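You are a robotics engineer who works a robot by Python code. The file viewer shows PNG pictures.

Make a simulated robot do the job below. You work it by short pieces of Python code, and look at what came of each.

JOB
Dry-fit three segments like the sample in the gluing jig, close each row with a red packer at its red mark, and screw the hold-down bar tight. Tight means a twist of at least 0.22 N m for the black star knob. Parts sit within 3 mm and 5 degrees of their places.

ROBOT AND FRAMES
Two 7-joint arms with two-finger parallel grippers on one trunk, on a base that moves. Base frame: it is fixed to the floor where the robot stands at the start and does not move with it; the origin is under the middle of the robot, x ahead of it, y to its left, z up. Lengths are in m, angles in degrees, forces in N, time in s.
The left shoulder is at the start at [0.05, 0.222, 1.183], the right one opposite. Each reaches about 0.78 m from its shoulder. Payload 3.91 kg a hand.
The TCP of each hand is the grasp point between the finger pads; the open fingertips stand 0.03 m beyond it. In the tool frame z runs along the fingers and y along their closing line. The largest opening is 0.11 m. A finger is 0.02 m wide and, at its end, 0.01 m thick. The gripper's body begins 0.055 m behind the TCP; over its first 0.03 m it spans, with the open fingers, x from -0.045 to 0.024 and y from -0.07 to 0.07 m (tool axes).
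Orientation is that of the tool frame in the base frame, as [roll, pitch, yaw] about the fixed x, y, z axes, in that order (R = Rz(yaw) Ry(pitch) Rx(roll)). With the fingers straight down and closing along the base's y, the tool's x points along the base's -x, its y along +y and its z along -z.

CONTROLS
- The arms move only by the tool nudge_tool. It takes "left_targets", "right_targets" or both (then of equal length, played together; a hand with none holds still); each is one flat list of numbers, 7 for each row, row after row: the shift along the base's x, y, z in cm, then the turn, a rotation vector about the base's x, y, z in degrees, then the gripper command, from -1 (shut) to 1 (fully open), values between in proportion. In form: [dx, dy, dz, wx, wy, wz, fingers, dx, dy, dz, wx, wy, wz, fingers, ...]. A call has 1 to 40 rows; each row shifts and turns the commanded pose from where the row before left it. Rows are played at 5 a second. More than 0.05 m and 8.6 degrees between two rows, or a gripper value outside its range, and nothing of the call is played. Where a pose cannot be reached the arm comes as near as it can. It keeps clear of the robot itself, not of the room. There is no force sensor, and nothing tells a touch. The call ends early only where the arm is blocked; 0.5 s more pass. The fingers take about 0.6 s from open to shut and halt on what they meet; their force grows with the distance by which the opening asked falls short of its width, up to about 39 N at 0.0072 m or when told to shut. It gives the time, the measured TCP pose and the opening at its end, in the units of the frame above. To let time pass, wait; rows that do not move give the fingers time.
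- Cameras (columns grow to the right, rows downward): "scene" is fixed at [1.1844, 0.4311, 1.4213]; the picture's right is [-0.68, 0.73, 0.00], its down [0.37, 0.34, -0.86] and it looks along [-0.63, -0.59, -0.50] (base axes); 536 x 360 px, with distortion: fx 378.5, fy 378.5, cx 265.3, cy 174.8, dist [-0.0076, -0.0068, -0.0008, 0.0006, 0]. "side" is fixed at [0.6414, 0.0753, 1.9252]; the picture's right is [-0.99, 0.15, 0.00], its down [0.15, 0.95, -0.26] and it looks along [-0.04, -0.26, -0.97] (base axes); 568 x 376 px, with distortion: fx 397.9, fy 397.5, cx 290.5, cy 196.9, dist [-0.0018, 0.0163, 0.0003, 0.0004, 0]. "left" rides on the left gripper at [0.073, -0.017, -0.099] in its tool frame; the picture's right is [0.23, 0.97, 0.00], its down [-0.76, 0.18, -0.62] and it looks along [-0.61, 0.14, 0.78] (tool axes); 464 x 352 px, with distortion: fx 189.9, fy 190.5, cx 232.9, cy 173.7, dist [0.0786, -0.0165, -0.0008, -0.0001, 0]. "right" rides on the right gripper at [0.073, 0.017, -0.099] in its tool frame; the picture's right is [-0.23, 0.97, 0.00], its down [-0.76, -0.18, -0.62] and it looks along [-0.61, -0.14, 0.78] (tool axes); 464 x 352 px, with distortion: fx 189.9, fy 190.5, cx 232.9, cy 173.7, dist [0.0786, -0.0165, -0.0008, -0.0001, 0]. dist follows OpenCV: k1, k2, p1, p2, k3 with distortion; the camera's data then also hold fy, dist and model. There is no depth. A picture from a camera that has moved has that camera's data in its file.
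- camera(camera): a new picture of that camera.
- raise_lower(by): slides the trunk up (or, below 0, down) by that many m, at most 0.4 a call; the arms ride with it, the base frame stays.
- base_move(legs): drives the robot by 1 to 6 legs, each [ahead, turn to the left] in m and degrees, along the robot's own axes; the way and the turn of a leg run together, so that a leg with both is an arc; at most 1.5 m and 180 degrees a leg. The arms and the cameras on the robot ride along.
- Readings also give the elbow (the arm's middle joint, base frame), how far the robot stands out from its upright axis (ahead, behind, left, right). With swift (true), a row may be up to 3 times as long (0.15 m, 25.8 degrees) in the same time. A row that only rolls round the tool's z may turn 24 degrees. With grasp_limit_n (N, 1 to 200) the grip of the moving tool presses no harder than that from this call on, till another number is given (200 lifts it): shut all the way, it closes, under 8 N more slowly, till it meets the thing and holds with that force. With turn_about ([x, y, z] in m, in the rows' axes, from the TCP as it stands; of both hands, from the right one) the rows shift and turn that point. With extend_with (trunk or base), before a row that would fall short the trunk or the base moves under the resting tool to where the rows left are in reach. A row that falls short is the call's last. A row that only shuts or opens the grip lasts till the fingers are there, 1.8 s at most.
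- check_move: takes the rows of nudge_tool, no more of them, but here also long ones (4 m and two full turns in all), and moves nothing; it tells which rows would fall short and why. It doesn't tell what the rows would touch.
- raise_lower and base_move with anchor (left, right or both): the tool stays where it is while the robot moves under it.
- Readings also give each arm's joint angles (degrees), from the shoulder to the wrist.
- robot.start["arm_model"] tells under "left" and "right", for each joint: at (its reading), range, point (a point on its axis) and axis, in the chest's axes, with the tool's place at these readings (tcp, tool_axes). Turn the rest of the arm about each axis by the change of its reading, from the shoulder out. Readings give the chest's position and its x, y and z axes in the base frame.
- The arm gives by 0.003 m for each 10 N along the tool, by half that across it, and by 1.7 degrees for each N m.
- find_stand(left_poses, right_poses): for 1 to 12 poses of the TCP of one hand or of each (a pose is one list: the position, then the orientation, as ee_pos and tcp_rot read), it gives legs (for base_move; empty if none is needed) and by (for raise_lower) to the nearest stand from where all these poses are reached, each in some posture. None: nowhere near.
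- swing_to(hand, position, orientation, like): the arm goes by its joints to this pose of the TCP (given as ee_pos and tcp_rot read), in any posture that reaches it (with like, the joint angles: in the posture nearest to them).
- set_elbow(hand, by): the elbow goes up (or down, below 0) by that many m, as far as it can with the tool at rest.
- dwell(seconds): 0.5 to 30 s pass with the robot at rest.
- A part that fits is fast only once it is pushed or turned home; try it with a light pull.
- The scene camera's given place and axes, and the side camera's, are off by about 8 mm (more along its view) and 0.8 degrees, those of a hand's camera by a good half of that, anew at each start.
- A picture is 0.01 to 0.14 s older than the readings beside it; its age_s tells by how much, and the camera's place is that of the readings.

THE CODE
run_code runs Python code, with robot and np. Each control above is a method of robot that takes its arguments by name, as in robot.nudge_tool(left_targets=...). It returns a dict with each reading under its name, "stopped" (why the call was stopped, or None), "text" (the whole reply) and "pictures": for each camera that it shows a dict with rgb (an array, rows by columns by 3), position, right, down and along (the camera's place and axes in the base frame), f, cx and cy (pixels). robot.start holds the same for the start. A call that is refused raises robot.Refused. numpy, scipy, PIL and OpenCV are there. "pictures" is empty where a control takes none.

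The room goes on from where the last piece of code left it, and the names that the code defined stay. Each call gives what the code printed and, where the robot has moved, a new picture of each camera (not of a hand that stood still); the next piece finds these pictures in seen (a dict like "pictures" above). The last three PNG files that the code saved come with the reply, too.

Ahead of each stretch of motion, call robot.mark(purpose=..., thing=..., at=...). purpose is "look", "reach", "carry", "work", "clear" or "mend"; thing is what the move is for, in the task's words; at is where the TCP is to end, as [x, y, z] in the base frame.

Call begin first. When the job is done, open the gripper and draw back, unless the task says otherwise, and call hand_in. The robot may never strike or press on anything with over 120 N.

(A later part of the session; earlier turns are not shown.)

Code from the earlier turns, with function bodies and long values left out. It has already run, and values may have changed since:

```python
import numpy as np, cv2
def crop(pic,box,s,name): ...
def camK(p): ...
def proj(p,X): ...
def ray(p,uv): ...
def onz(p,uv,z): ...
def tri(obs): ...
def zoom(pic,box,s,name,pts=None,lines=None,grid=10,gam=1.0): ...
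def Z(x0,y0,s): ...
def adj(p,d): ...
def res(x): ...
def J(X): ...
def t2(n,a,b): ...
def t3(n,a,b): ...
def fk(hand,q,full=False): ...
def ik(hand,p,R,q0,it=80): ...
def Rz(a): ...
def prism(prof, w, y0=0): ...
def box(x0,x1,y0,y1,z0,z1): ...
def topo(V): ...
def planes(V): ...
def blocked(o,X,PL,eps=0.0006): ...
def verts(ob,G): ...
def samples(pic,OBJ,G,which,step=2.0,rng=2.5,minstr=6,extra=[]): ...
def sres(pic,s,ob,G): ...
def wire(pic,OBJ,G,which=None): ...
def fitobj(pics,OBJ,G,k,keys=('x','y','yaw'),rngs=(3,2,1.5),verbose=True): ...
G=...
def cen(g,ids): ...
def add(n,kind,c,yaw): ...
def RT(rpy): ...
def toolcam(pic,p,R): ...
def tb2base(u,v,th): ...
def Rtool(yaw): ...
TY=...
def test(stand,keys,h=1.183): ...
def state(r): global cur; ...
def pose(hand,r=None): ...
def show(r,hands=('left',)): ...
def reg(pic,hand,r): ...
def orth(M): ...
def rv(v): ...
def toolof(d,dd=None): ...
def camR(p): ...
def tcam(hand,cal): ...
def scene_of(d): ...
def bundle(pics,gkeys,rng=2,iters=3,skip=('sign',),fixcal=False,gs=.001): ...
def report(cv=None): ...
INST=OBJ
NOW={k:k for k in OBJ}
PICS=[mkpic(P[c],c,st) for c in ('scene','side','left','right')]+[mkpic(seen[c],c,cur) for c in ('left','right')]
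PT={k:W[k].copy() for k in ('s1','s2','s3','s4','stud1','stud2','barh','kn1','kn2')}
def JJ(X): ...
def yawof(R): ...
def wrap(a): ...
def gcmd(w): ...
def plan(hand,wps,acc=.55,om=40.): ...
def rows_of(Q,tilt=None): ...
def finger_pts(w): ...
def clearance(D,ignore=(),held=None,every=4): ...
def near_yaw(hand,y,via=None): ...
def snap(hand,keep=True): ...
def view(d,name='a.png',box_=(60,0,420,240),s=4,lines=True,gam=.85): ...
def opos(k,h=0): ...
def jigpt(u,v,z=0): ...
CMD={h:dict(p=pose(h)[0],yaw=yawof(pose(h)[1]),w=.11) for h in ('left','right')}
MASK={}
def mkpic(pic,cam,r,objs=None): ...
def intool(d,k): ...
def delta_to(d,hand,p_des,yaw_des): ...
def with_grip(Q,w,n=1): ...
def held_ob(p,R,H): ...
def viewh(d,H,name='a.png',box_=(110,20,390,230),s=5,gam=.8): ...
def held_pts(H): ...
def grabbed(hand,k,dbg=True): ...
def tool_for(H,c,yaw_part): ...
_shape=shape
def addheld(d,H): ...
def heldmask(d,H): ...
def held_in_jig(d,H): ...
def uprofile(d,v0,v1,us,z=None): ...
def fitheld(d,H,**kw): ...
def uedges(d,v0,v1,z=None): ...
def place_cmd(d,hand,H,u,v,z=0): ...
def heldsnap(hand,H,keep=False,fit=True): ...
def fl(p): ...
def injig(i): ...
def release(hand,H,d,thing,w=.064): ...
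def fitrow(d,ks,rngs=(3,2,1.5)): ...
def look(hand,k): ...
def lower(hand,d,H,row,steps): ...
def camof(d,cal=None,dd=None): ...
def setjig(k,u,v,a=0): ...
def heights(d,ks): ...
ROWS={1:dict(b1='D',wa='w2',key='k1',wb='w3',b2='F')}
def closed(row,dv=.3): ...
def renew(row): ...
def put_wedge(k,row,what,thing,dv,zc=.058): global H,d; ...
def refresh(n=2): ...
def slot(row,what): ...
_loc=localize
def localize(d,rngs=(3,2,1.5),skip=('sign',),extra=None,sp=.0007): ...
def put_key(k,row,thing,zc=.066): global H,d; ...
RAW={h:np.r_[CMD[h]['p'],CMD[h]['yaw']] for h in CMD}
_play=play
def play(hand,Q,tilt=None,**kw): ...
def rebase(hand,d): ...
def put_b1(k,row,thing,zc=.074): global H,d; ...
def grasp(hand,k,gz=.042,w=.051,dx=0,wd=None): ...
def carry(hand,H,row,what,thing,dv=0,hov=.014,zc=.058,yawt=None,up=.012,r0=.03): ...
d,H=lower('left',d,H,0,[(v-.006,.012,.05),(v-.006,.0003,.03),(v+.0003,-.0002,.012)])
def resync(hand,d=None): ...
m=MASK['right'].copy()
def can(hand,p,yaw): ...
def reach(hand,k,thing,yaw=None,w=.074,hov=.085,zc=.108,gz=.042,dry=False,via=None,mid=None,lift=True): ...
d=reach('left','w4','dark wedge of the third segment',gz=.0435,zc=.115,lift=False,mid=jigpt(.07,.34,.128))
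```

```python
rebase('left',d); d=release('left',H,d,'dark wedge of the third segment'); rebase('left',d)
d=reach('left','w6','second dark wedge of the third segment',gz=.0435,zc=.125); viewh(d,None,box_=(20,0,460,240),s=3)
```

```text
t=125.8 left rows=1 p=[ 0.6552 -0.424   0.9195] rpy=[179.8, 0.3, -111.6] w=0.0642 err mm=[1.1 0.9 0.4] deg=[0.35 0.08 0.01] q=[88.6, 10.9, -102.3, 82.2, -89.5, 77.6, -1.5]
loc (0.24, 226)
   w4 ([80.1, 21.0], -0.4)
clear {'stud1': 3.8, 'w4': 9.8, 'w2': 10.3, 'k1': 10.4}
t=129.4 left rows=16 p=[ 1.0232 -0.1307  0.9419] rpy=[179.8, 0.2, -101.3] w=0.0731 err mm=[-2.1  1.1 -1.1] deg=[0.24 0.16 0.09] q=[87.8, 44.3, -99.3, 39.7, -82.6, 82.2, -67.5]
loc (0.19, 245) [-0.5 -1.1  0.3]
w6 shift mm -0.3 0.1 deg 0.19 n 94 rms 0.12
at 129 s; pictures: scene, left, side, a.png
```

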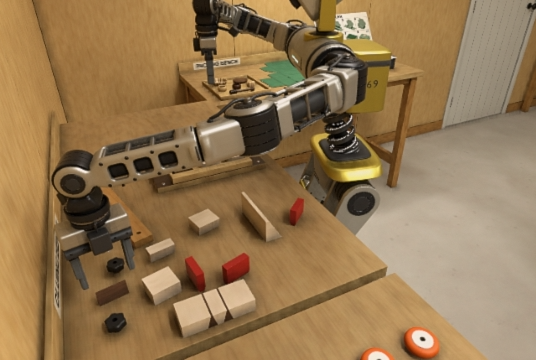

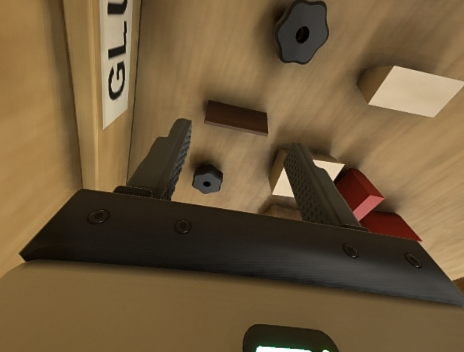

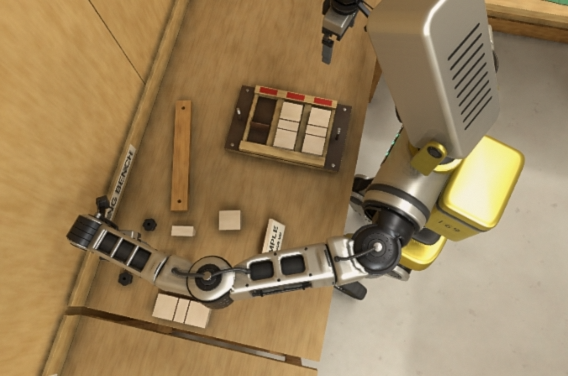

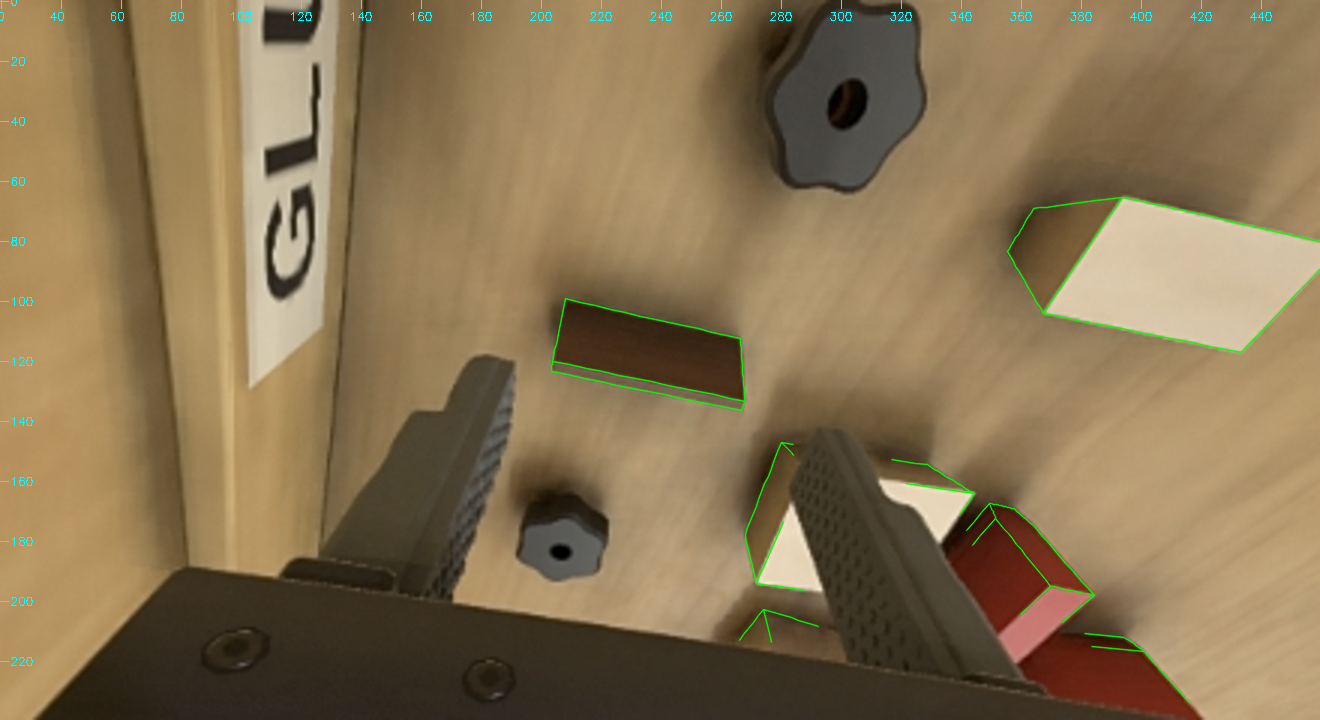

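```python
c=camof(d); DK=d; zz=Z(20,0,3)
bb=[JJ(X) for X in onz(c,[zz(361,30),zz(340,310),zz(322,540)],G['zt'])]; print(bb)
ub=np.mean([b[0] for b in bb]); cj=JJ(c['position'])
for uv in (zz(226,100),zz(236,500),zz(140,100),zz(187,540)):
    dj=Rz(INST['jig']['yaw']).T@ray(c,uv)[0]; print('top edge if at board face', cj+dj*(ub-cj[0])/dj[0], 'if 18 behind',cj+dj*(ub+18-cj[0])/dj[0])
print('tcp',JJ(toolof(d)[0]))
zoom(c,(265,0,340,75),12,'a.png',gam=.55,grid=5); zoom(c,(180,155,235,205),16,'b.png',gam=.55,grid=5)
```

```text
[array([408.2, 389.1,   0. ]), array([408.8, 457. ,   0. ]), array([407.9, 556. ,   0. ])]
top edge if at board face [408.3    398.9567  58.084 ] if 18 behind [426.3    409.5643  20.9676]
top edge if at board face [408.3    485.4337  60.114 ] if 18 behind [426.3    522.7408  23.6243]
top edge if at board face [408.3    397.6477  79.0997] if 18 behind [426.3    407.8511  48.4718]
top edge if at board face [408.3    481.6598  79.3492] if 18 behind [426.3    517.8018  48.7983]
tcp [316.8 428.8  84.1]
at 129 s; pictures: a.png, b.png
```

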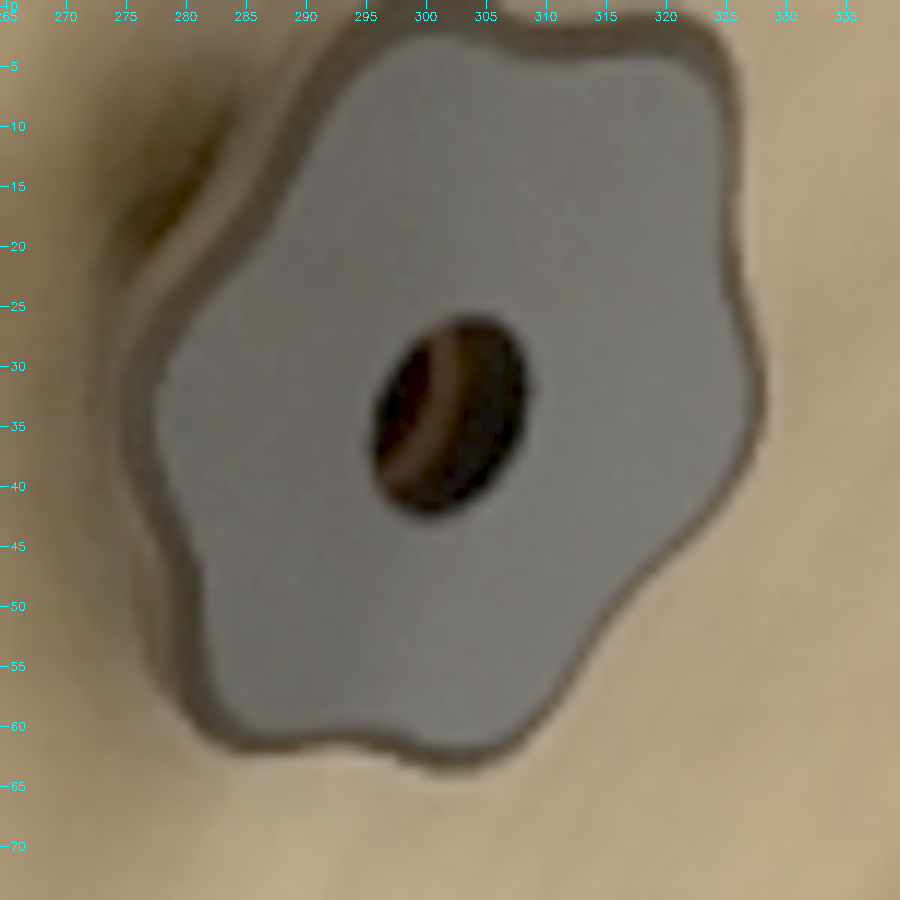

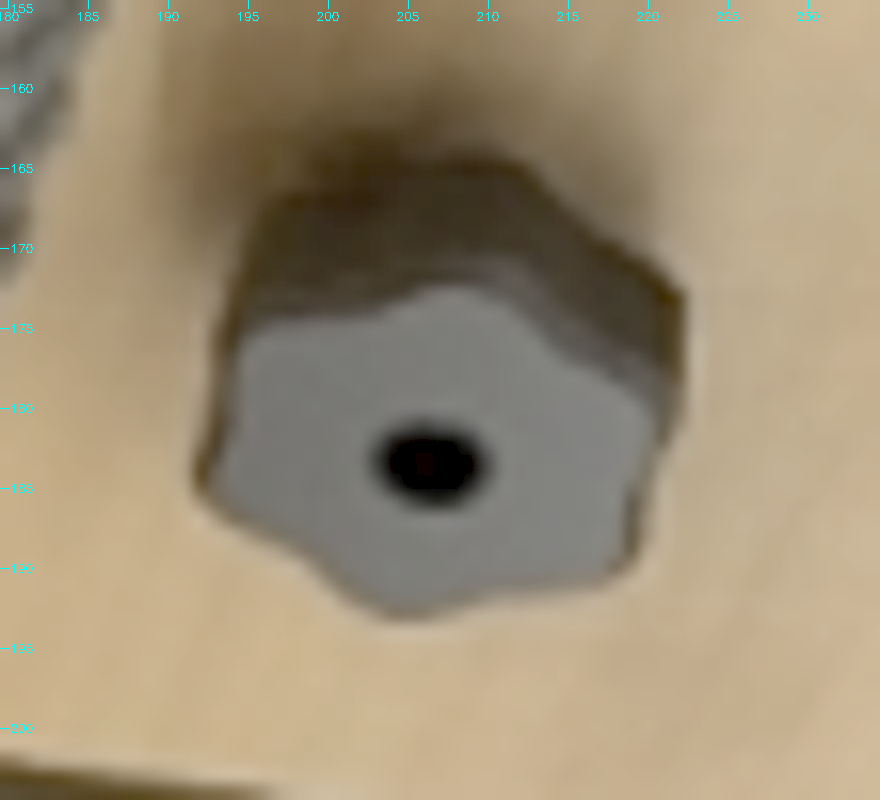

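```python
DK['pts']=dict(kn1=np.array([302.1,34.3]),kn2=np.array([206.4,183.5]))
put_wedge('w6',2,'wb','second dark wedge of the third segment',-.003,zc=.09)
```

```text
clear {'A': 7.1, 'w6': 9.0, 'table': 13.5, 'kn1': 38.1}
t=131.2 left rows=6 p=[ 1.0277 -0.1308  0.9023] rpy=[179.6, 0.1, -101.3] w=0.055 err mm=[2.6 0.9 0.8] deg=[ 0.18  0.37 -0.1 ] q=[82.6, 40.8, -98.6, 32.5, -81.6, 78.4, -71.2]
loc (0.14, 137) [ 0.1  0.1 -0.1]
before closing, in tool [ 0.6  1.9 44.5]
held {'x': 0.21, 'y': 0.34, 'yaw': 0.41} n 81 rms 0.13
clear {'stud1': 5.8, 'jig': 6.2, 'table': 12.0, 'F': 14.0}
t=135.4 left rows=19 p=[ 0.6439 -0.4521  0.9358] rpy=[179.8, 0.2, -111.6] w=0.055 err mm=[1.3 1.3 1.1] deg=[0.26 0.11 0.23] q=[89.8, 5.2, -101.6, 75.2, -87.0, 78.9, -3.0]
held {'x': 0.3, 'y': 0.22, 'z': 44.59, 'yaw': 0.36, 'pitch': -0.33} n 82 rms 0.12
loc (0.38, 214) [ 0.  -0.3  0.4] in jig (array([81. , -8.3, 15.7]), 0.24)
t=136.5 left rows=4 p=[ 0.643  -0.4537  0.9201] rpy=[179.8, 0.2, -112.1] w=0.055 err mm=[ 0.4 -0.4 -0.7] deg=[ 0.26  0.11 -0.32] q=[88.1, 4.7, -102.6, 74.4, -88.1, 77.5, -3.7]
held {'x': 0.55, 'y': -0.04, 'z': 44.64, 'yaw': 0.53, 'pitch': -0.89} n 57 rms 0.12
loc (0.29, 201) [ 0.3 -0.2  0.2] in jig (array([80.7, -8.8, -1. ]), -0.17)
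at 137 s; pictures: scene, left, side, a.png
```

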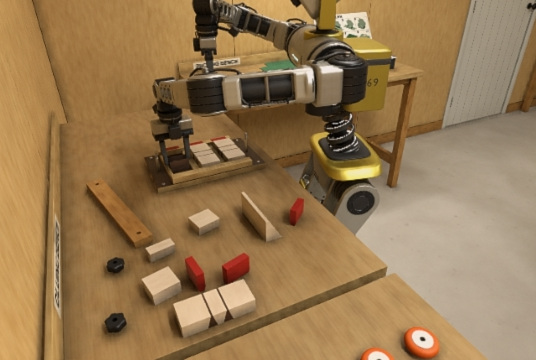

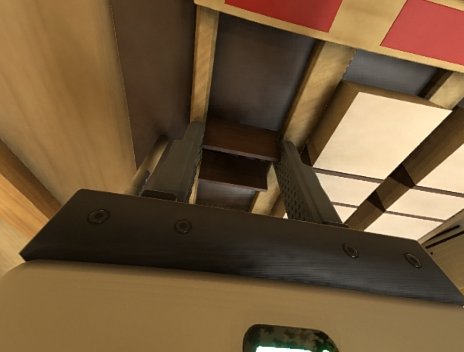

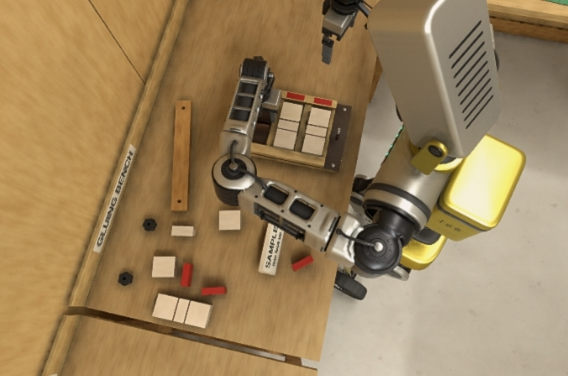

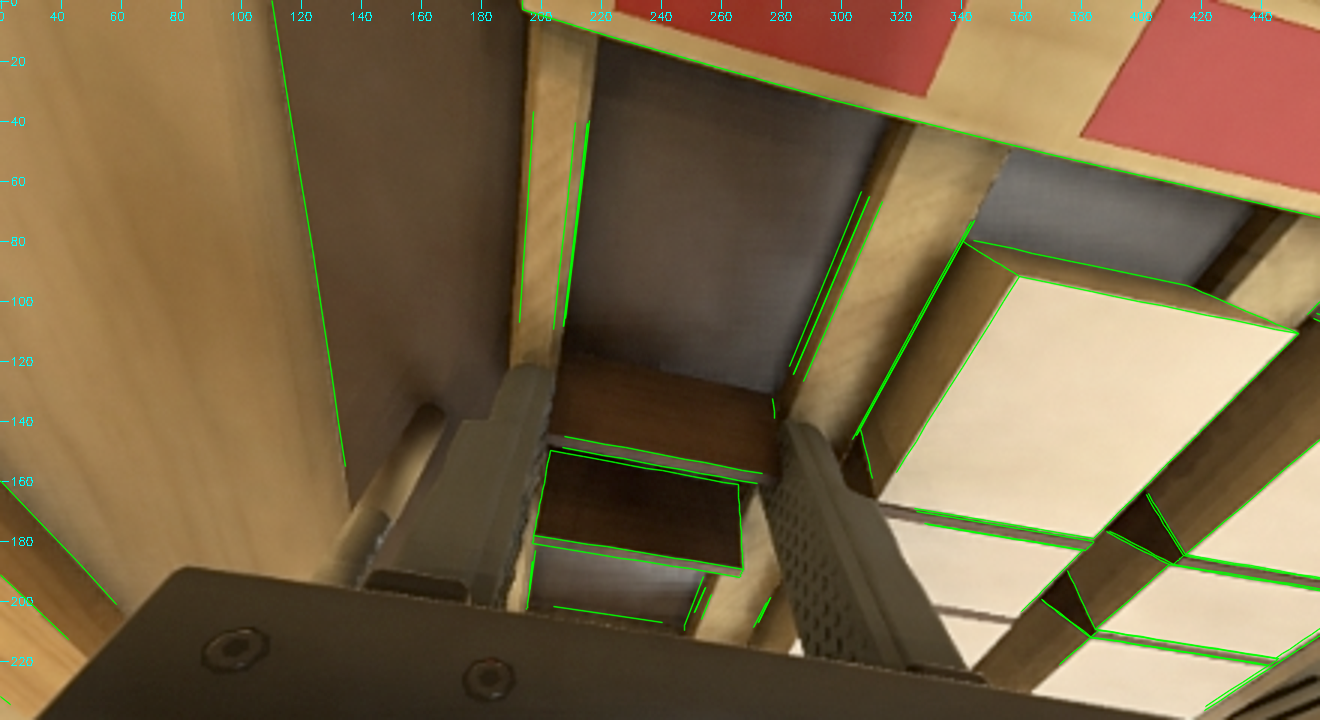

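```python
rebase('left',d); d=release('left',H,d,'second dark wedge of the third segment'); rebase('left',d)
d=reach('left','k3','keystone of the third segment',gz=.048,zc=.112,mid=jigpt(.085,.12,.118)); viewh(d,None,box_=(20,0,460,240),s=3)
```

```text
t=137.1 left rows=1 p=[ 0.6439 -0.4518  0.9167] rpy=[179.7, 0.2, -112.1] w=0.0641 err mm=[ 0.5  1.8 -3.2] deg=[0.3  0.2  0.03] q=[88.0, 5.0, -102.6, 74.5, -88.2, 77.3, -3.8]
loc (0.27, 228)
   w6 ([80.7, -9.2], -0.6)
clear {'stud1': 6.1, 'w6': 9.6, 'F': 11.0, 'k1': 11.2}
t=140.3 left rows=14 p=[ 0.8975 -0.1607  0.9433] rpy=[179.8, 0.4, -100.6] w=0.0732 err mm=[ 1.7 -0.6  0.3] deg=[0.43 0.12 0.11] q=[94.8, 59.3, -105.9, 87.1, -87.0, 78.9, -34.7]
loc (0.27, 302) [-0.8 -0.   0.6]
k3 shift mm 0.4 -0.1 deg -0.06 n 92 rms 0.23
at 140 s; pictures: scene, left, side, a.png
```

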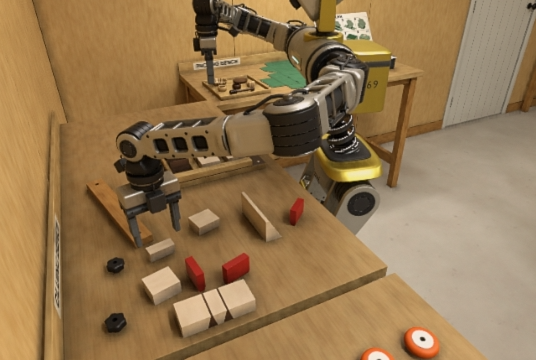

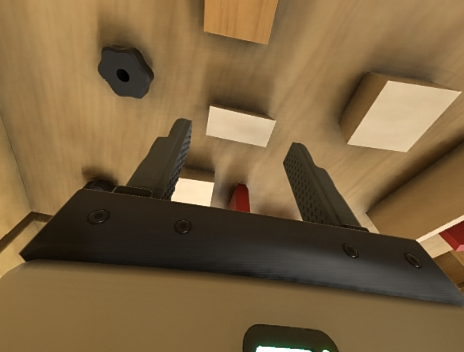

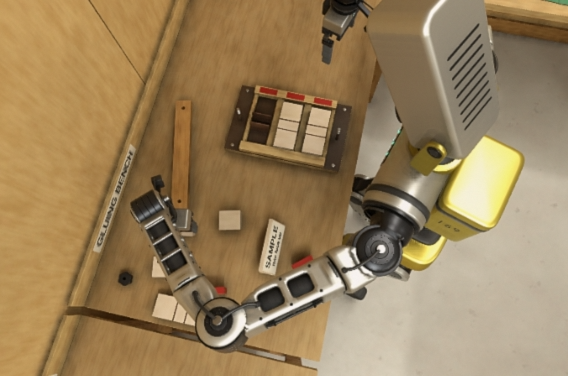

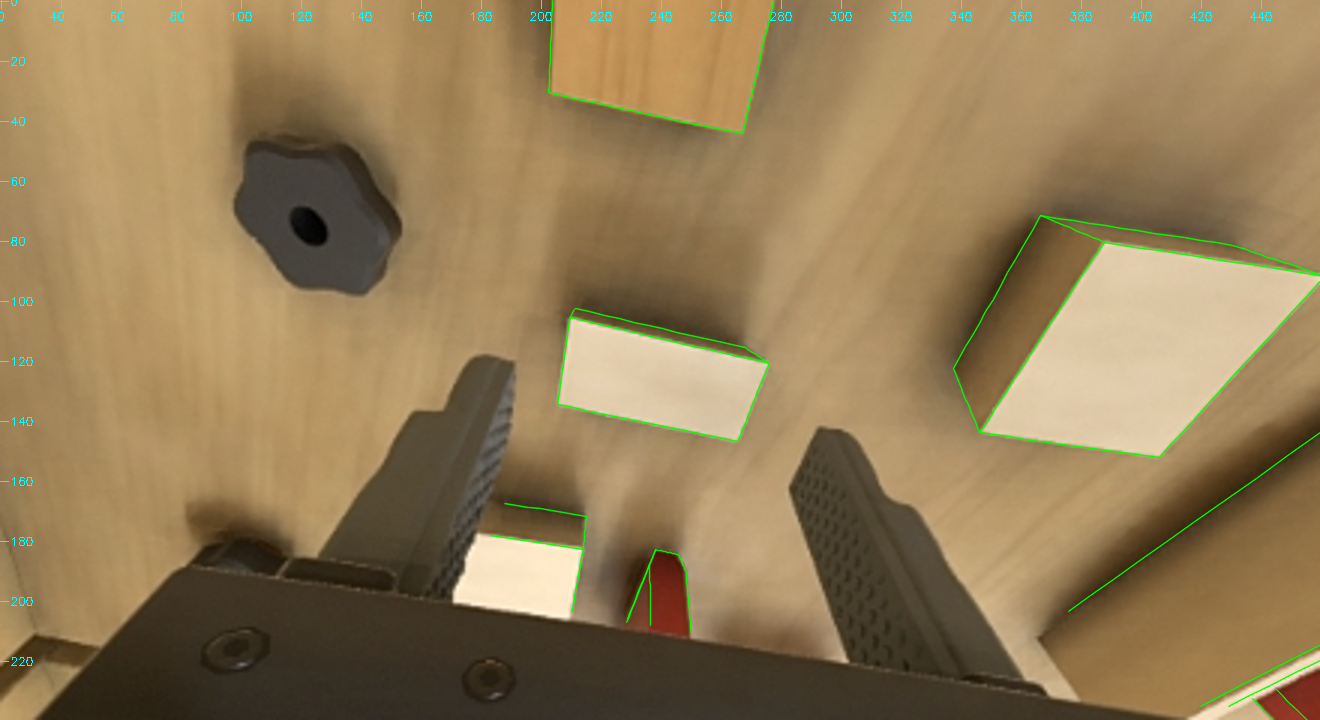

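```python
d['pts']=dict(kn1=Z(20,0,3)(308,226))
TILT={'left':np.array([-.3,-.15]),'right':np.zeros(2)}
def play(hand,Q,tilt=None,**kw):
    RAW[hand]=RAW[hand]+(Q[-1,:4]-Q[0,:4]); t=TILT[hand].copy(); TILT[hand]*=0; return _play(hand,Q,t,**kw)
_carry=carry
def carry(hand,H,row,what,thing,dv=0,hov=.014,zc=.058,yawt=None,up=.012,r0=.03,mid='auto'):
    u,v=slot(row,what); yt0=INST['jig']['yaw']-90 if yawt is None else yawt
    pt,yt=tool_for(H,jigpt(u,v+dv,G['jh']),yt0+(0 if abs(wrap(H['yaw']))<90 else 180)); yt=near_yaw(hand,yt)
    c=CMD[hand]; p0=c['p']; z=G['zt']+H['z']+zc; z2=max(z,pt[2]+hov+.012)
    wp=[dict(p=p0+[0,0,up],v=.1),dict(p=[p0[0],p0[1],z],r=r0,v=.16)]
    if isinstance(mid,str): mid=jigpt(.083,max(v,0)+.10) if row==2 else None
    if mid is not None: wp.append(dict(p=[mid[0],mid[1],z2],r=.08,yaw=yt))
    Q,Dn=plan(hand,wp+[dict(p=[pt[0],pt[1],z2],yaw=yt,r=.025),dict(p=pt+[0,0,hov],v=.12)])
    cl=clearance(Dn[Dn[:,2]>p0[2]+.012],held=(held_pts(H),.056),every=2); print('clear',cl)
    chk=robot.check_move(**{hand+'_targets':fl(rows_of(Q).ravel())})['text']
    if min(cl.values())<4 or 'every row is in reach' not in chk: print(chk); raise RuntimeError('not played')
    robot.mark(purpose='carry',thing=thing,at=fl(pt)); play(hand,Q)
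    d,H=heldsnap(hand,H,keep=True); rebase(hand,d); return d,H
put_key('k3',2,'keystone of the third segment')
```

```text
clear {'k3': 9.2, 'table': 18.0, 'kn1': 19.8, 'C': 43.3}
t=142.1 left rows=6 p=[ 0.8971 -0.1594  0.9057] rpy=[179.8, -0.2, -100.6] w=0.0551 err mm=[ 0.9  0.7 -0.3] deg=[-0.16  0.23  0.17] q=[90.2, 58.8, -106.5, 85.9, -88.5, 73.6, -35.1]
loc (0.22, 166) [ 0.4 -0.7  0.5]
before closing, in tool [-0.   0.2 48.6]
held {'x': -0.28, 'y': 0.69, 'yaw': 180.16} n 73 rms 0.29
clear {'w6': 8.9, 'w4': 9.1, 'stud1': 10.4, 'table': 12.5}
t=145.2 left rows=14 p=[ 0.6479 -0.4387  0.9591] rpy=[179.8, -0.1, -111.4] w=0.0551 err mm=[-0.3  1.5  1.3] deg=[-0.02  0.22  0.19] q=[92.7, 8.7, -100.5, 80.4, -85.4, 80.4, -1.6]
held {'x': 0.26, 'y': 0.51, 'z': 47.35, 'yaw': 180.07, 'pitch': 0.31} n 83 rms 0.23
loc (0.24, 205) [-0.3 -0.   0.3] in jig (array([78.6,  5.7, 34.7]), 0.12)
   w6 ([80.8, -8.9], -0.5)
t=146.6 left rows=5 p=[ 0.648  -0.4387  0.9239] rpy=[179.9, -0.2, -111.4] w=0.0551 err mm=[-0.3  0.8  0.6] deg=[-0.15  0.17  0.1 ] q=[89.3, 8.1, -102.6, 78.9, -88.1, 77.3, -2.0]
held {'x': 0.42, 'y': 0.51, 'z': 47.49, 'yaw': 179.93, 'pitch': -0.17} n 55 rms 0.12
loc (0.29, 238) [ 0.8  0.  -0.1] in jig (array([80.2,  5.9, -0.3]), -0.02)
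at 147 s; pictures: scene, left, side, b.png, a.png
```

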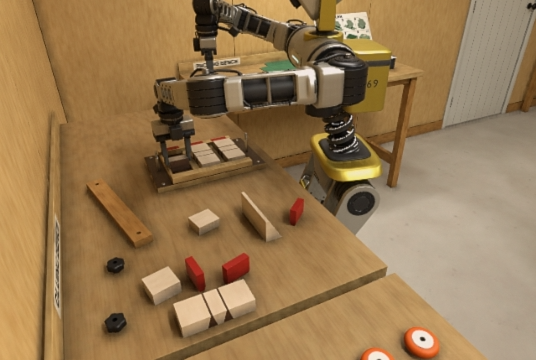

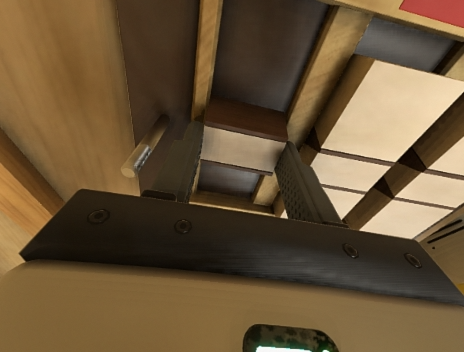

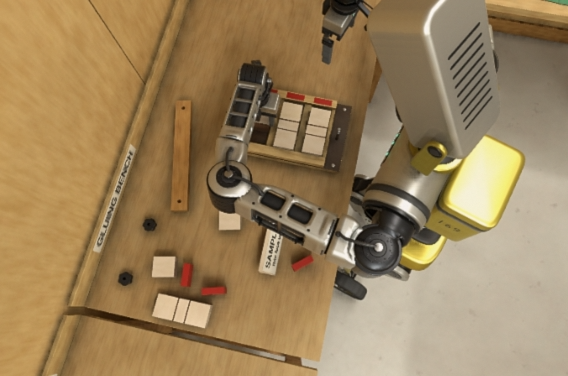

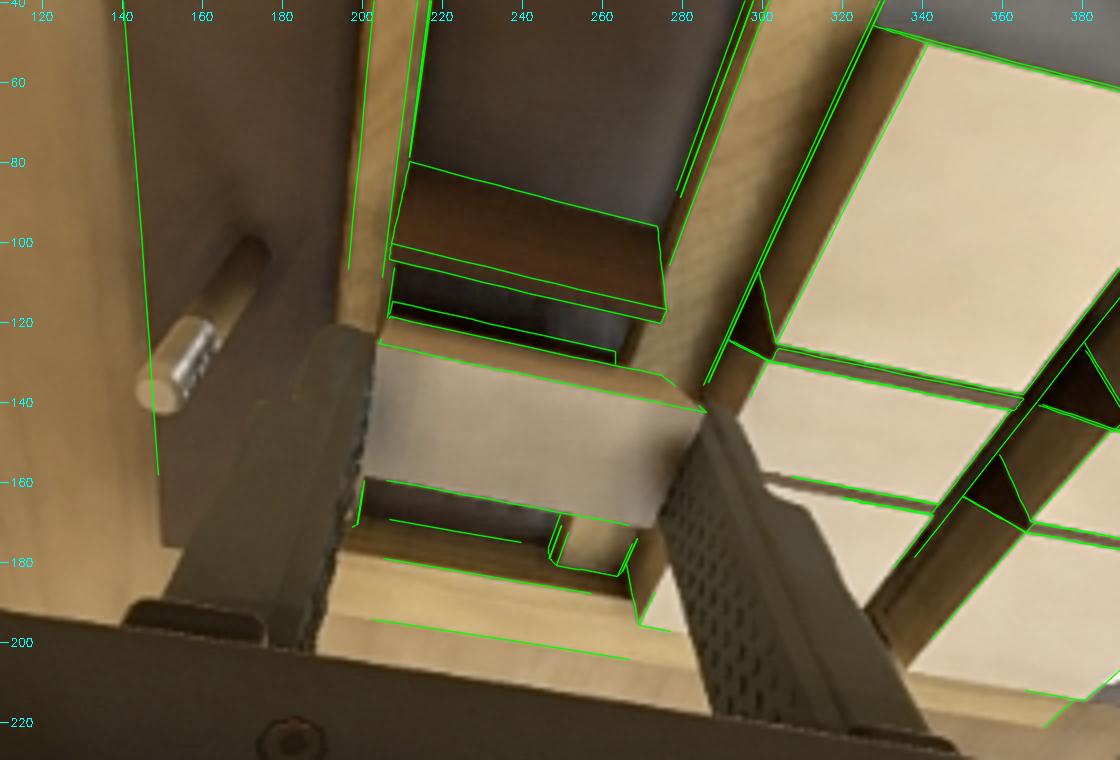

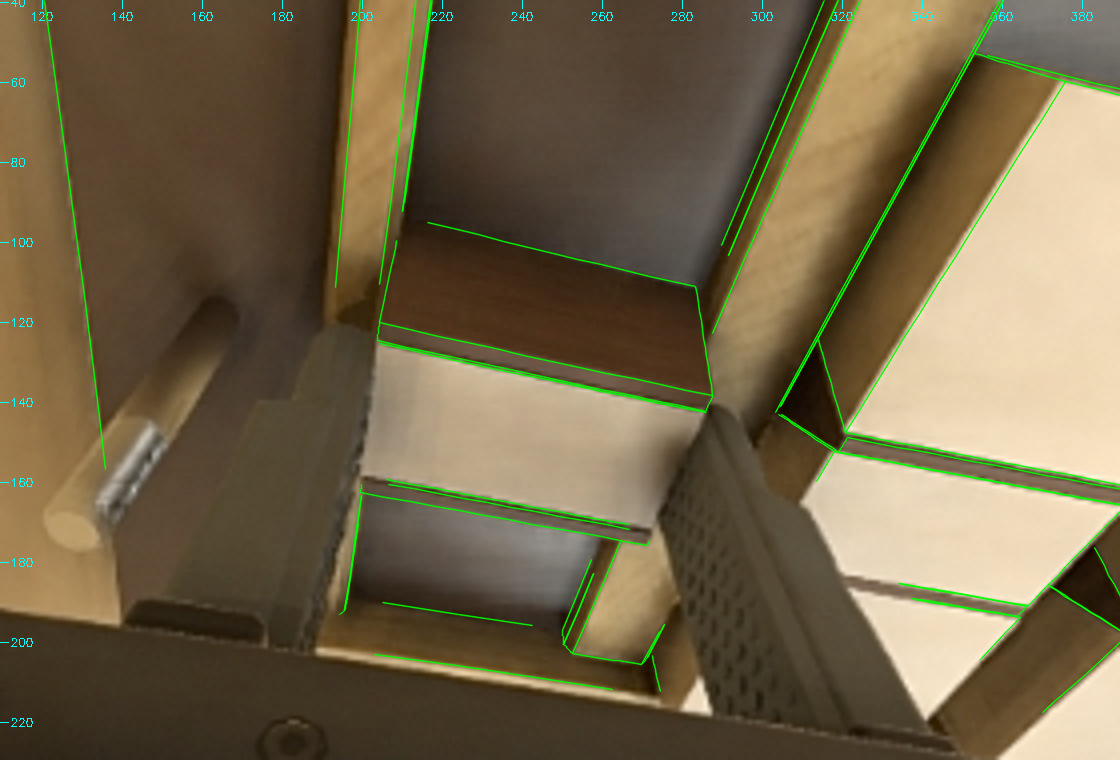

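```python
TILT['left']+=[.08,-.15]
rebase('left',d); d=release('left',H,d,'keystone of the third segment'); rebase('left',d)
d=reach('left','A','first end block of the third segment',gz=.046,zc=.112,hov=.09,w=.066,mid=jigpt(.085,.13,.118)); viewh(d,None,box_=(20,0,460,240),s=3)
```

```text
t=147.1 left rows=1 p=[ 0.6478 -0.4387  0.9238] rpy=[179.9, -0.2, -111.4] w=0.0642 err mm=[-1.2  1.1  0.4] deg=[-0.15  0.17 -0.02] q=[89.3, 8.1, -102.6, 78.9, -88.2, 77.2, -1.9]
loc (0.32, 248)
   k3 ([80.7, 5.7], -0.2)
clear {'stud1': 5.1, 'w2': 14.2, 'w3': 14.2, 'k1': 14.2}
t=150.7 left rows=16 p=[ 0.9501 -0.0733  0.9477] rpy=[-179.8, 0.0, -99.3] w=0.065 err mm=[-1.3  1.6 -0.3] deg=[-0.03 -0.2  -0.29] q=[94.0, 67.2, -105.1, 78.0, -86.1, 79.1, -50.3]
loc (0.22, 221) [-1.  -0.8 -0.4]
A shift mm -0.0 0.1 deg 0.15 n 130 rms 0.19
at 151 s; pictures: scene, left, side, a.png
```

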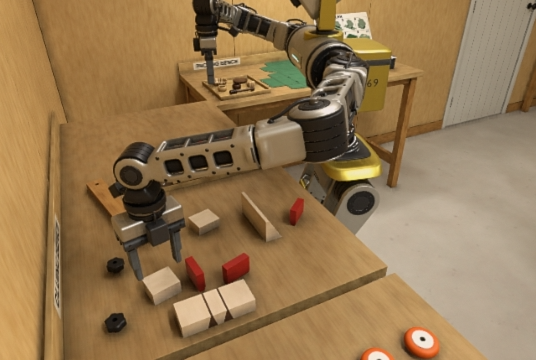

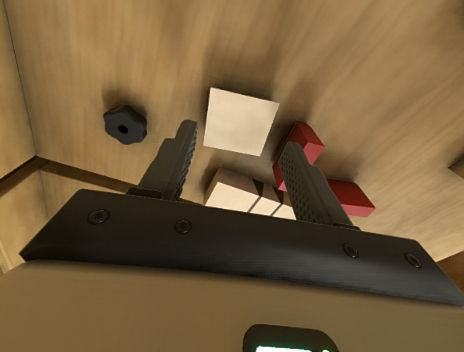

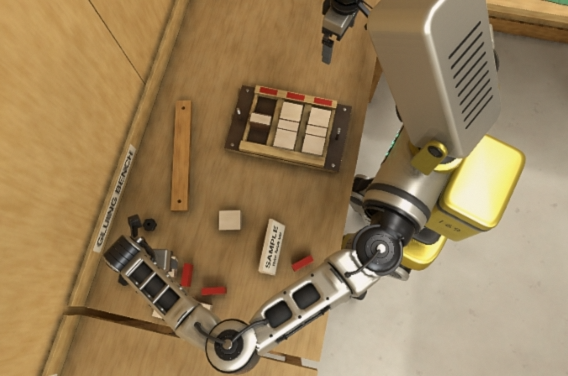

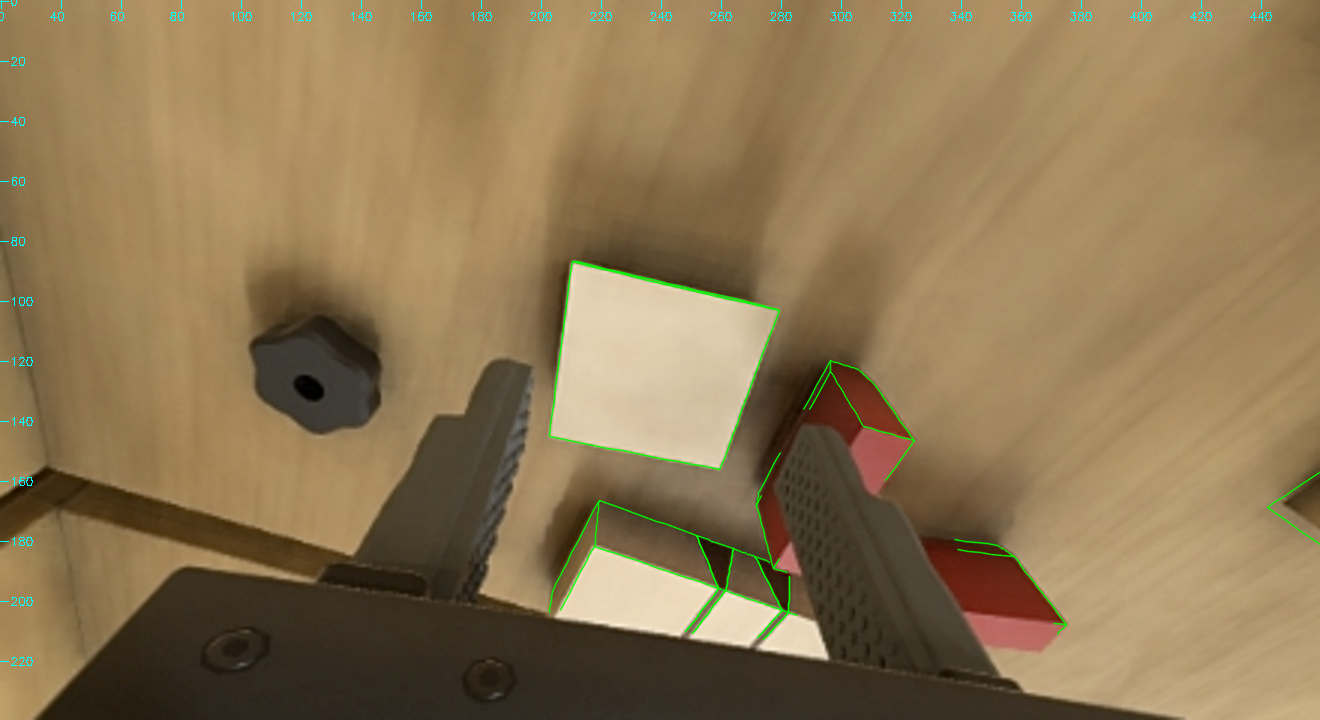

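```python
d['pts']=dict(kn2=Z(20,0,3)(308,387))
y=CMD['left']['yaw']
for dx in (0,.005,.008,.012):
    for gz in (.046,.049):
        pc=opos('A',gz)+Rtool(y)@[dx,0,0]; print(dx,gz,clearance(np.array([np.r_[pc+[0,0,z],y,.0655] for z in np.arange(0,.04,.002)]),every=1))
```

```text
0 0.046 {'A': 4.8, 'p1': 6.3, 'table': 16.0, 'kn2': 34.1}
0 0.049 {'A': 4.8, 'p1': 6.3, 'table': 19.0, 'kn2': 34.1}
0.005 0.046 {'A': 4.8, 'p1': 6.7, 'table': 16.0, 'kn2': 34.9}
0.005 0.049 {'A': 4.8, 'p1': 6.7, 'table': 19.0, 'kn2': 34.9}
0.008 0.046 {'A': 4.8, 'p1': 6.9, 'table': 16.0, 'kn2': 35.4}
0.008 0.049 {'A': 4.8, 'p1': 6.9, 'table': 19.0, 'kn2': 35.4}
0.012 0.046 {'A': 4.7, 'p1': 7.2, 'table': 16.0, 'kn2': 36.1}
0.012 0.049 {'A': 4.7, 'p1': 7.2, 'table': 19.0, 'kn2': 36.1}
at 151 s; pictures: none, as the robot has not moved
```

```python
d,H=grasp('left','A',gz=.046); rebase('left',d); assert abs(wrap(H['yaw']))<5
d,H=carry('left',H,2,'b1','first end block of the third segment',dv=-.003,hov=.026,zc=.066,up=.03,r0=.025); viewh(d,H,'b.png',box_=(110,40,390,230),s=4)
u,v=slot(2,'b1'); q,a=held_in_jig(d,H); assert abs(q[0]-u*1000)<5 and abs(q[1]-v*1000+3)<5 and abs(a)<2
d,H=lower('left',d,H,2,[(v-.003,.021,.04),(v-.003,.013,.04),(v-.0008,.003,.03),(v-.0006,-.0004,.02)]); viewh(d,H,box_=(110,40,390,230),s=4)
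```

```text
clear {'A': 5.2, 'p1': 6.0, 'table': 16.0, 'kn2': 33.9}
t=152.5 left rows=6 p=[ 0.9515 -0.0736  0.9042] rpy=[-179.8, 0.0, -98.7] w=0.0549 err mm=[0.2 1.2 0.2] deg=[-0.03 -0.2   0.16] q=[88.3, 65.6, -105.9, 75.5, -86.3, 72.9, -50.6]
loc (0.15, 80) [-1.   0.5 -0.7]
before closing, in tool [ 0.7 -0.3 44.9]
held {'x': 0.53, 'y': 0.13, 'yaw': -0.11} n 102 rms 0.33
clear {'w4': 5.8, 'k3': 6.7, 'jig': 8.4, 'p1': 13.0}
t=156.1 left rows=16 p=[ 0.6636 -0.4011  0.9479] rpy=[-180.0, 0.0, -110.8] w=0.0549 err mm=[ 0.4 -0.6  0.8] deg=[-0.   -0.    0.51] q=[92.5, 16.4, -102.0, 89.0, -87.3, 78.8, 0.0]
held {'x': 0.44, 'y': 0.25, 'z': 45.16, 'yaw': 0.02, 'pitch': 0.05} n 97 rms 0.22
loc (0.52, 105) [-0.2  1.3  0.6] in jig (array([80.1, 47.5, 27.1]), 0.75)
t=157.4 left rows=5 p=[ 0.6651 -0.3972  0.9223] rpy=[-180.0, 0.0, -111.8] w=0.0549 err mm=[0.9 1.2 1.3] deg=[-0.   -0.   -0.36] q=[89.9, 16.5, -103.6, 88.7, -89.8, 76.3, -0.9]
held {'x': 0.51, 'y': 0.26, 'z': 45.22, 'yaw': -0.01, 'pitch': -0.1} n 79 rms 0.2
loc (0.46, 97) [ 0.2 -0.2 -1. ] in jig (array([80.4, 50. , -0.3]), -0.47)
at 157 s; pictures: scene, left, side, b.png, a.png
```

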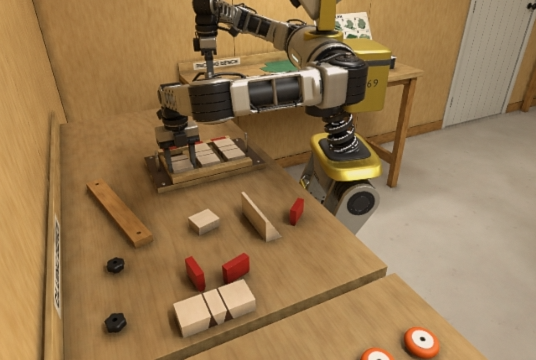

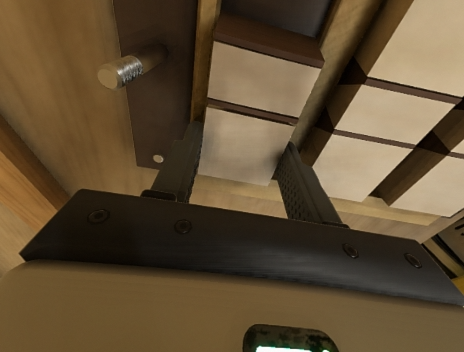

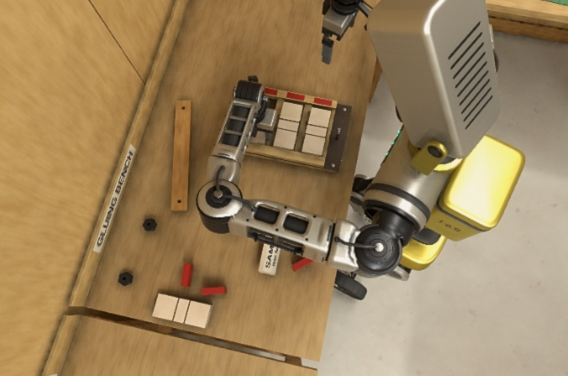

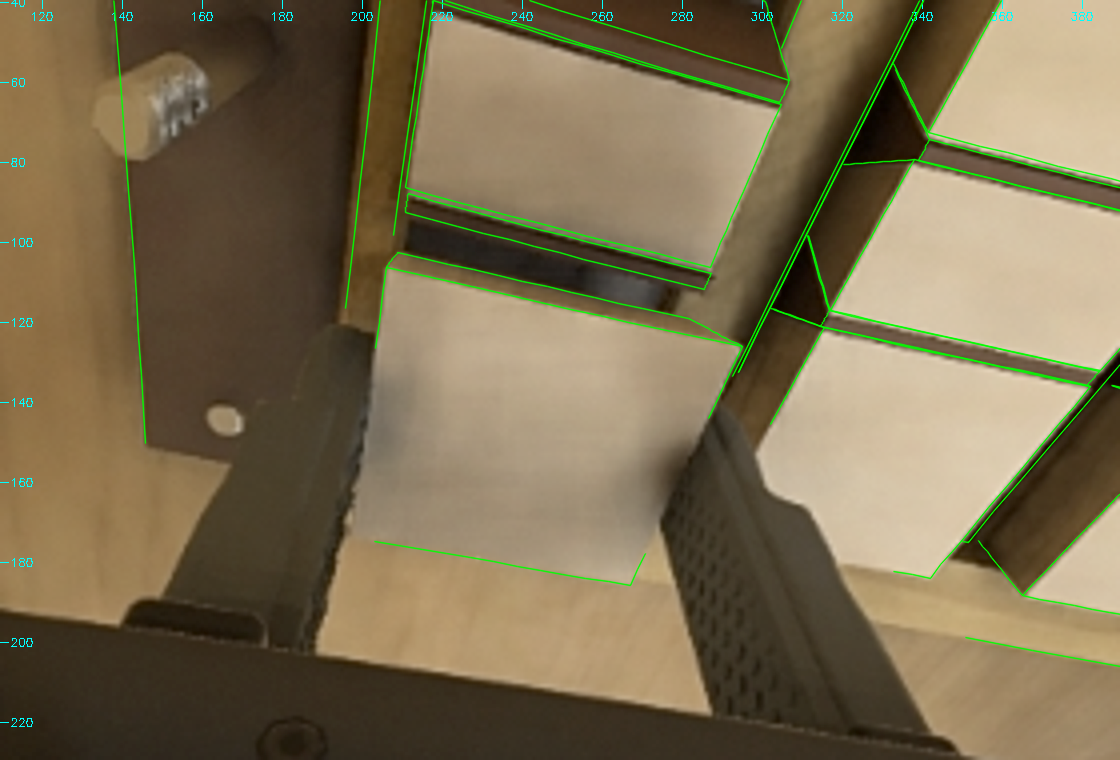

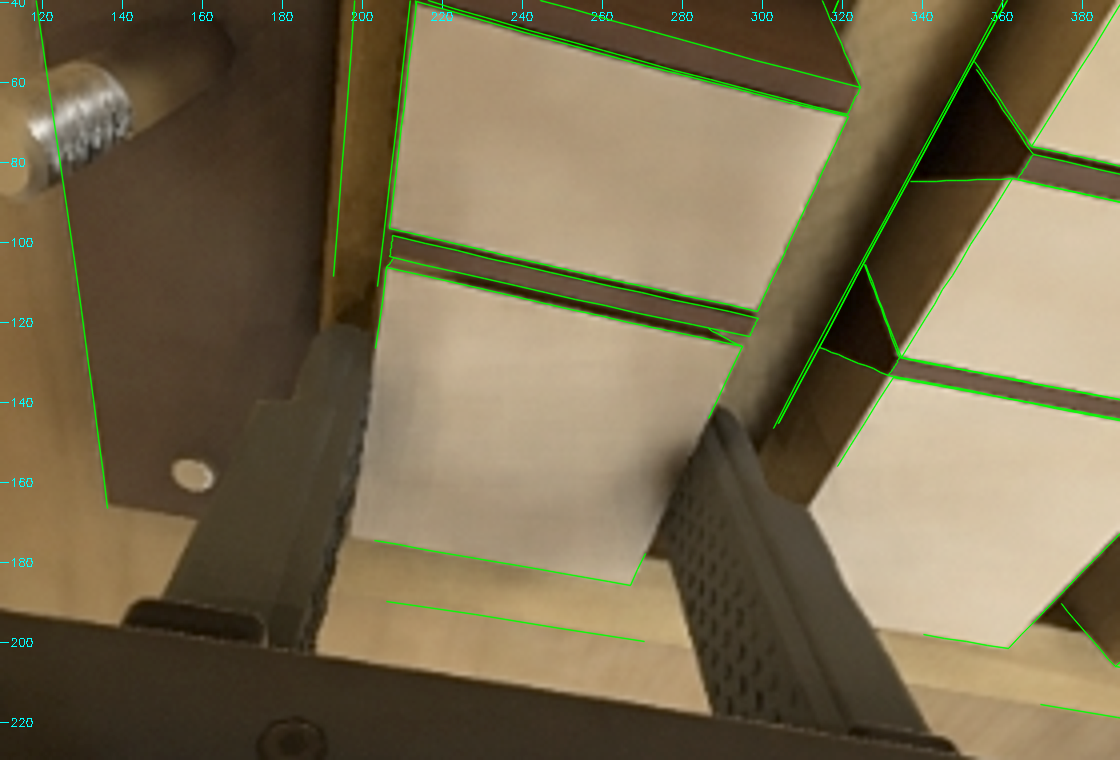

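```python
def shape(kind,G):
    if kind!='jig': return _shape(kind,G)
    h=G['jh'];l=G['jl']/2;f=G['jf'];fh=G['jfh'];dh=G['jdh'];c=G['jc']/2;p=G['jp'];o=G['jo'];v=G['jv'];cw=G['jcw'];m=h+G['jch'];r=G['jr']+cw
    out=[box(-G['ju'],G['ju'],-v,v,0,h),box(-o,o,l,f,h,h+fh),box(-o,o,-f,-l,h,h+fh)]
    for a,b in ((c,p-c),(-p+c,-c),(p+c,r),(-r,-p-c)):
        out+=[box(a,b,-l,l,h,m),prism([(a,m),(b,m),(b-cw,h+dh),(a+cw,h+dh)],2*l)]
    return out
FIRM=set(['jig']+[NOW[k] for r_ in (0,1) for k in ROWS[r_].values()])
def localize(d,rngs=(3,2,1.5),skip=('sign',),extra=None,sp=.0007):
    q=JJ(d['tool'][0])
    if abs(q[0])<200 and abs(q[1])<90: skip=[i for i in scene_of(d) if i not in FIRM]
    return _loc(d,rngs,skip,extra,sp)
print(localize(d),held_in_jig(d,H))
rebase('left',d); d=release('left',H,d,'first end block of the third segment'); rebase('left',d); heights(d,['A','k3'])
d=reach('left','C','second end block of the third segment',gz=.046,zc=.108); viewh(d,None,box_=(20,0,460,240),s=3)
```

```text
(0.28, 558) (array([80.3, 49.9,  0.3]), -0.5)
t=157.9 left rows=1 p=[ 0.6651 -0.3971  0.9222] rpy=[-180.0, 0.0, -111.8] w=0.0641 err mm=[0.5 1.2 0.4] deg=[-0.   -0.    0.11] q=[89.9, 16.5, -103.7, 88.7, -89.8, 76.3, -0.9]
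loc (0.31, 563)
   A ([80.2, 50.1], -0.4)
  dz A 0.2
  dz k3 0.4
clear {'D': 12.5, 'A': 12.5, 'k1': 15.5, 'k3': 16.7}
t=160.4 left rows=10 p=[ 0.7713 -0.1676  0.9415] rpy=[-179.5, -0.1, -97.3] w=0.0743 err mm=[ 1.9  2.  -1.5] deg=[-0.16 -0.48 -0.1 ] q=[94.4, 64.6, -106.4, 116.9, -94.3, 78.0, -6.1]
loc (0.13, 144) [-1.4 -0.5 -0.3]
C shift mm -0.0 -0.0 deg -0.14 n 128 rms 0.14
at 160 s; pictures: scene, left, side, a.png
```

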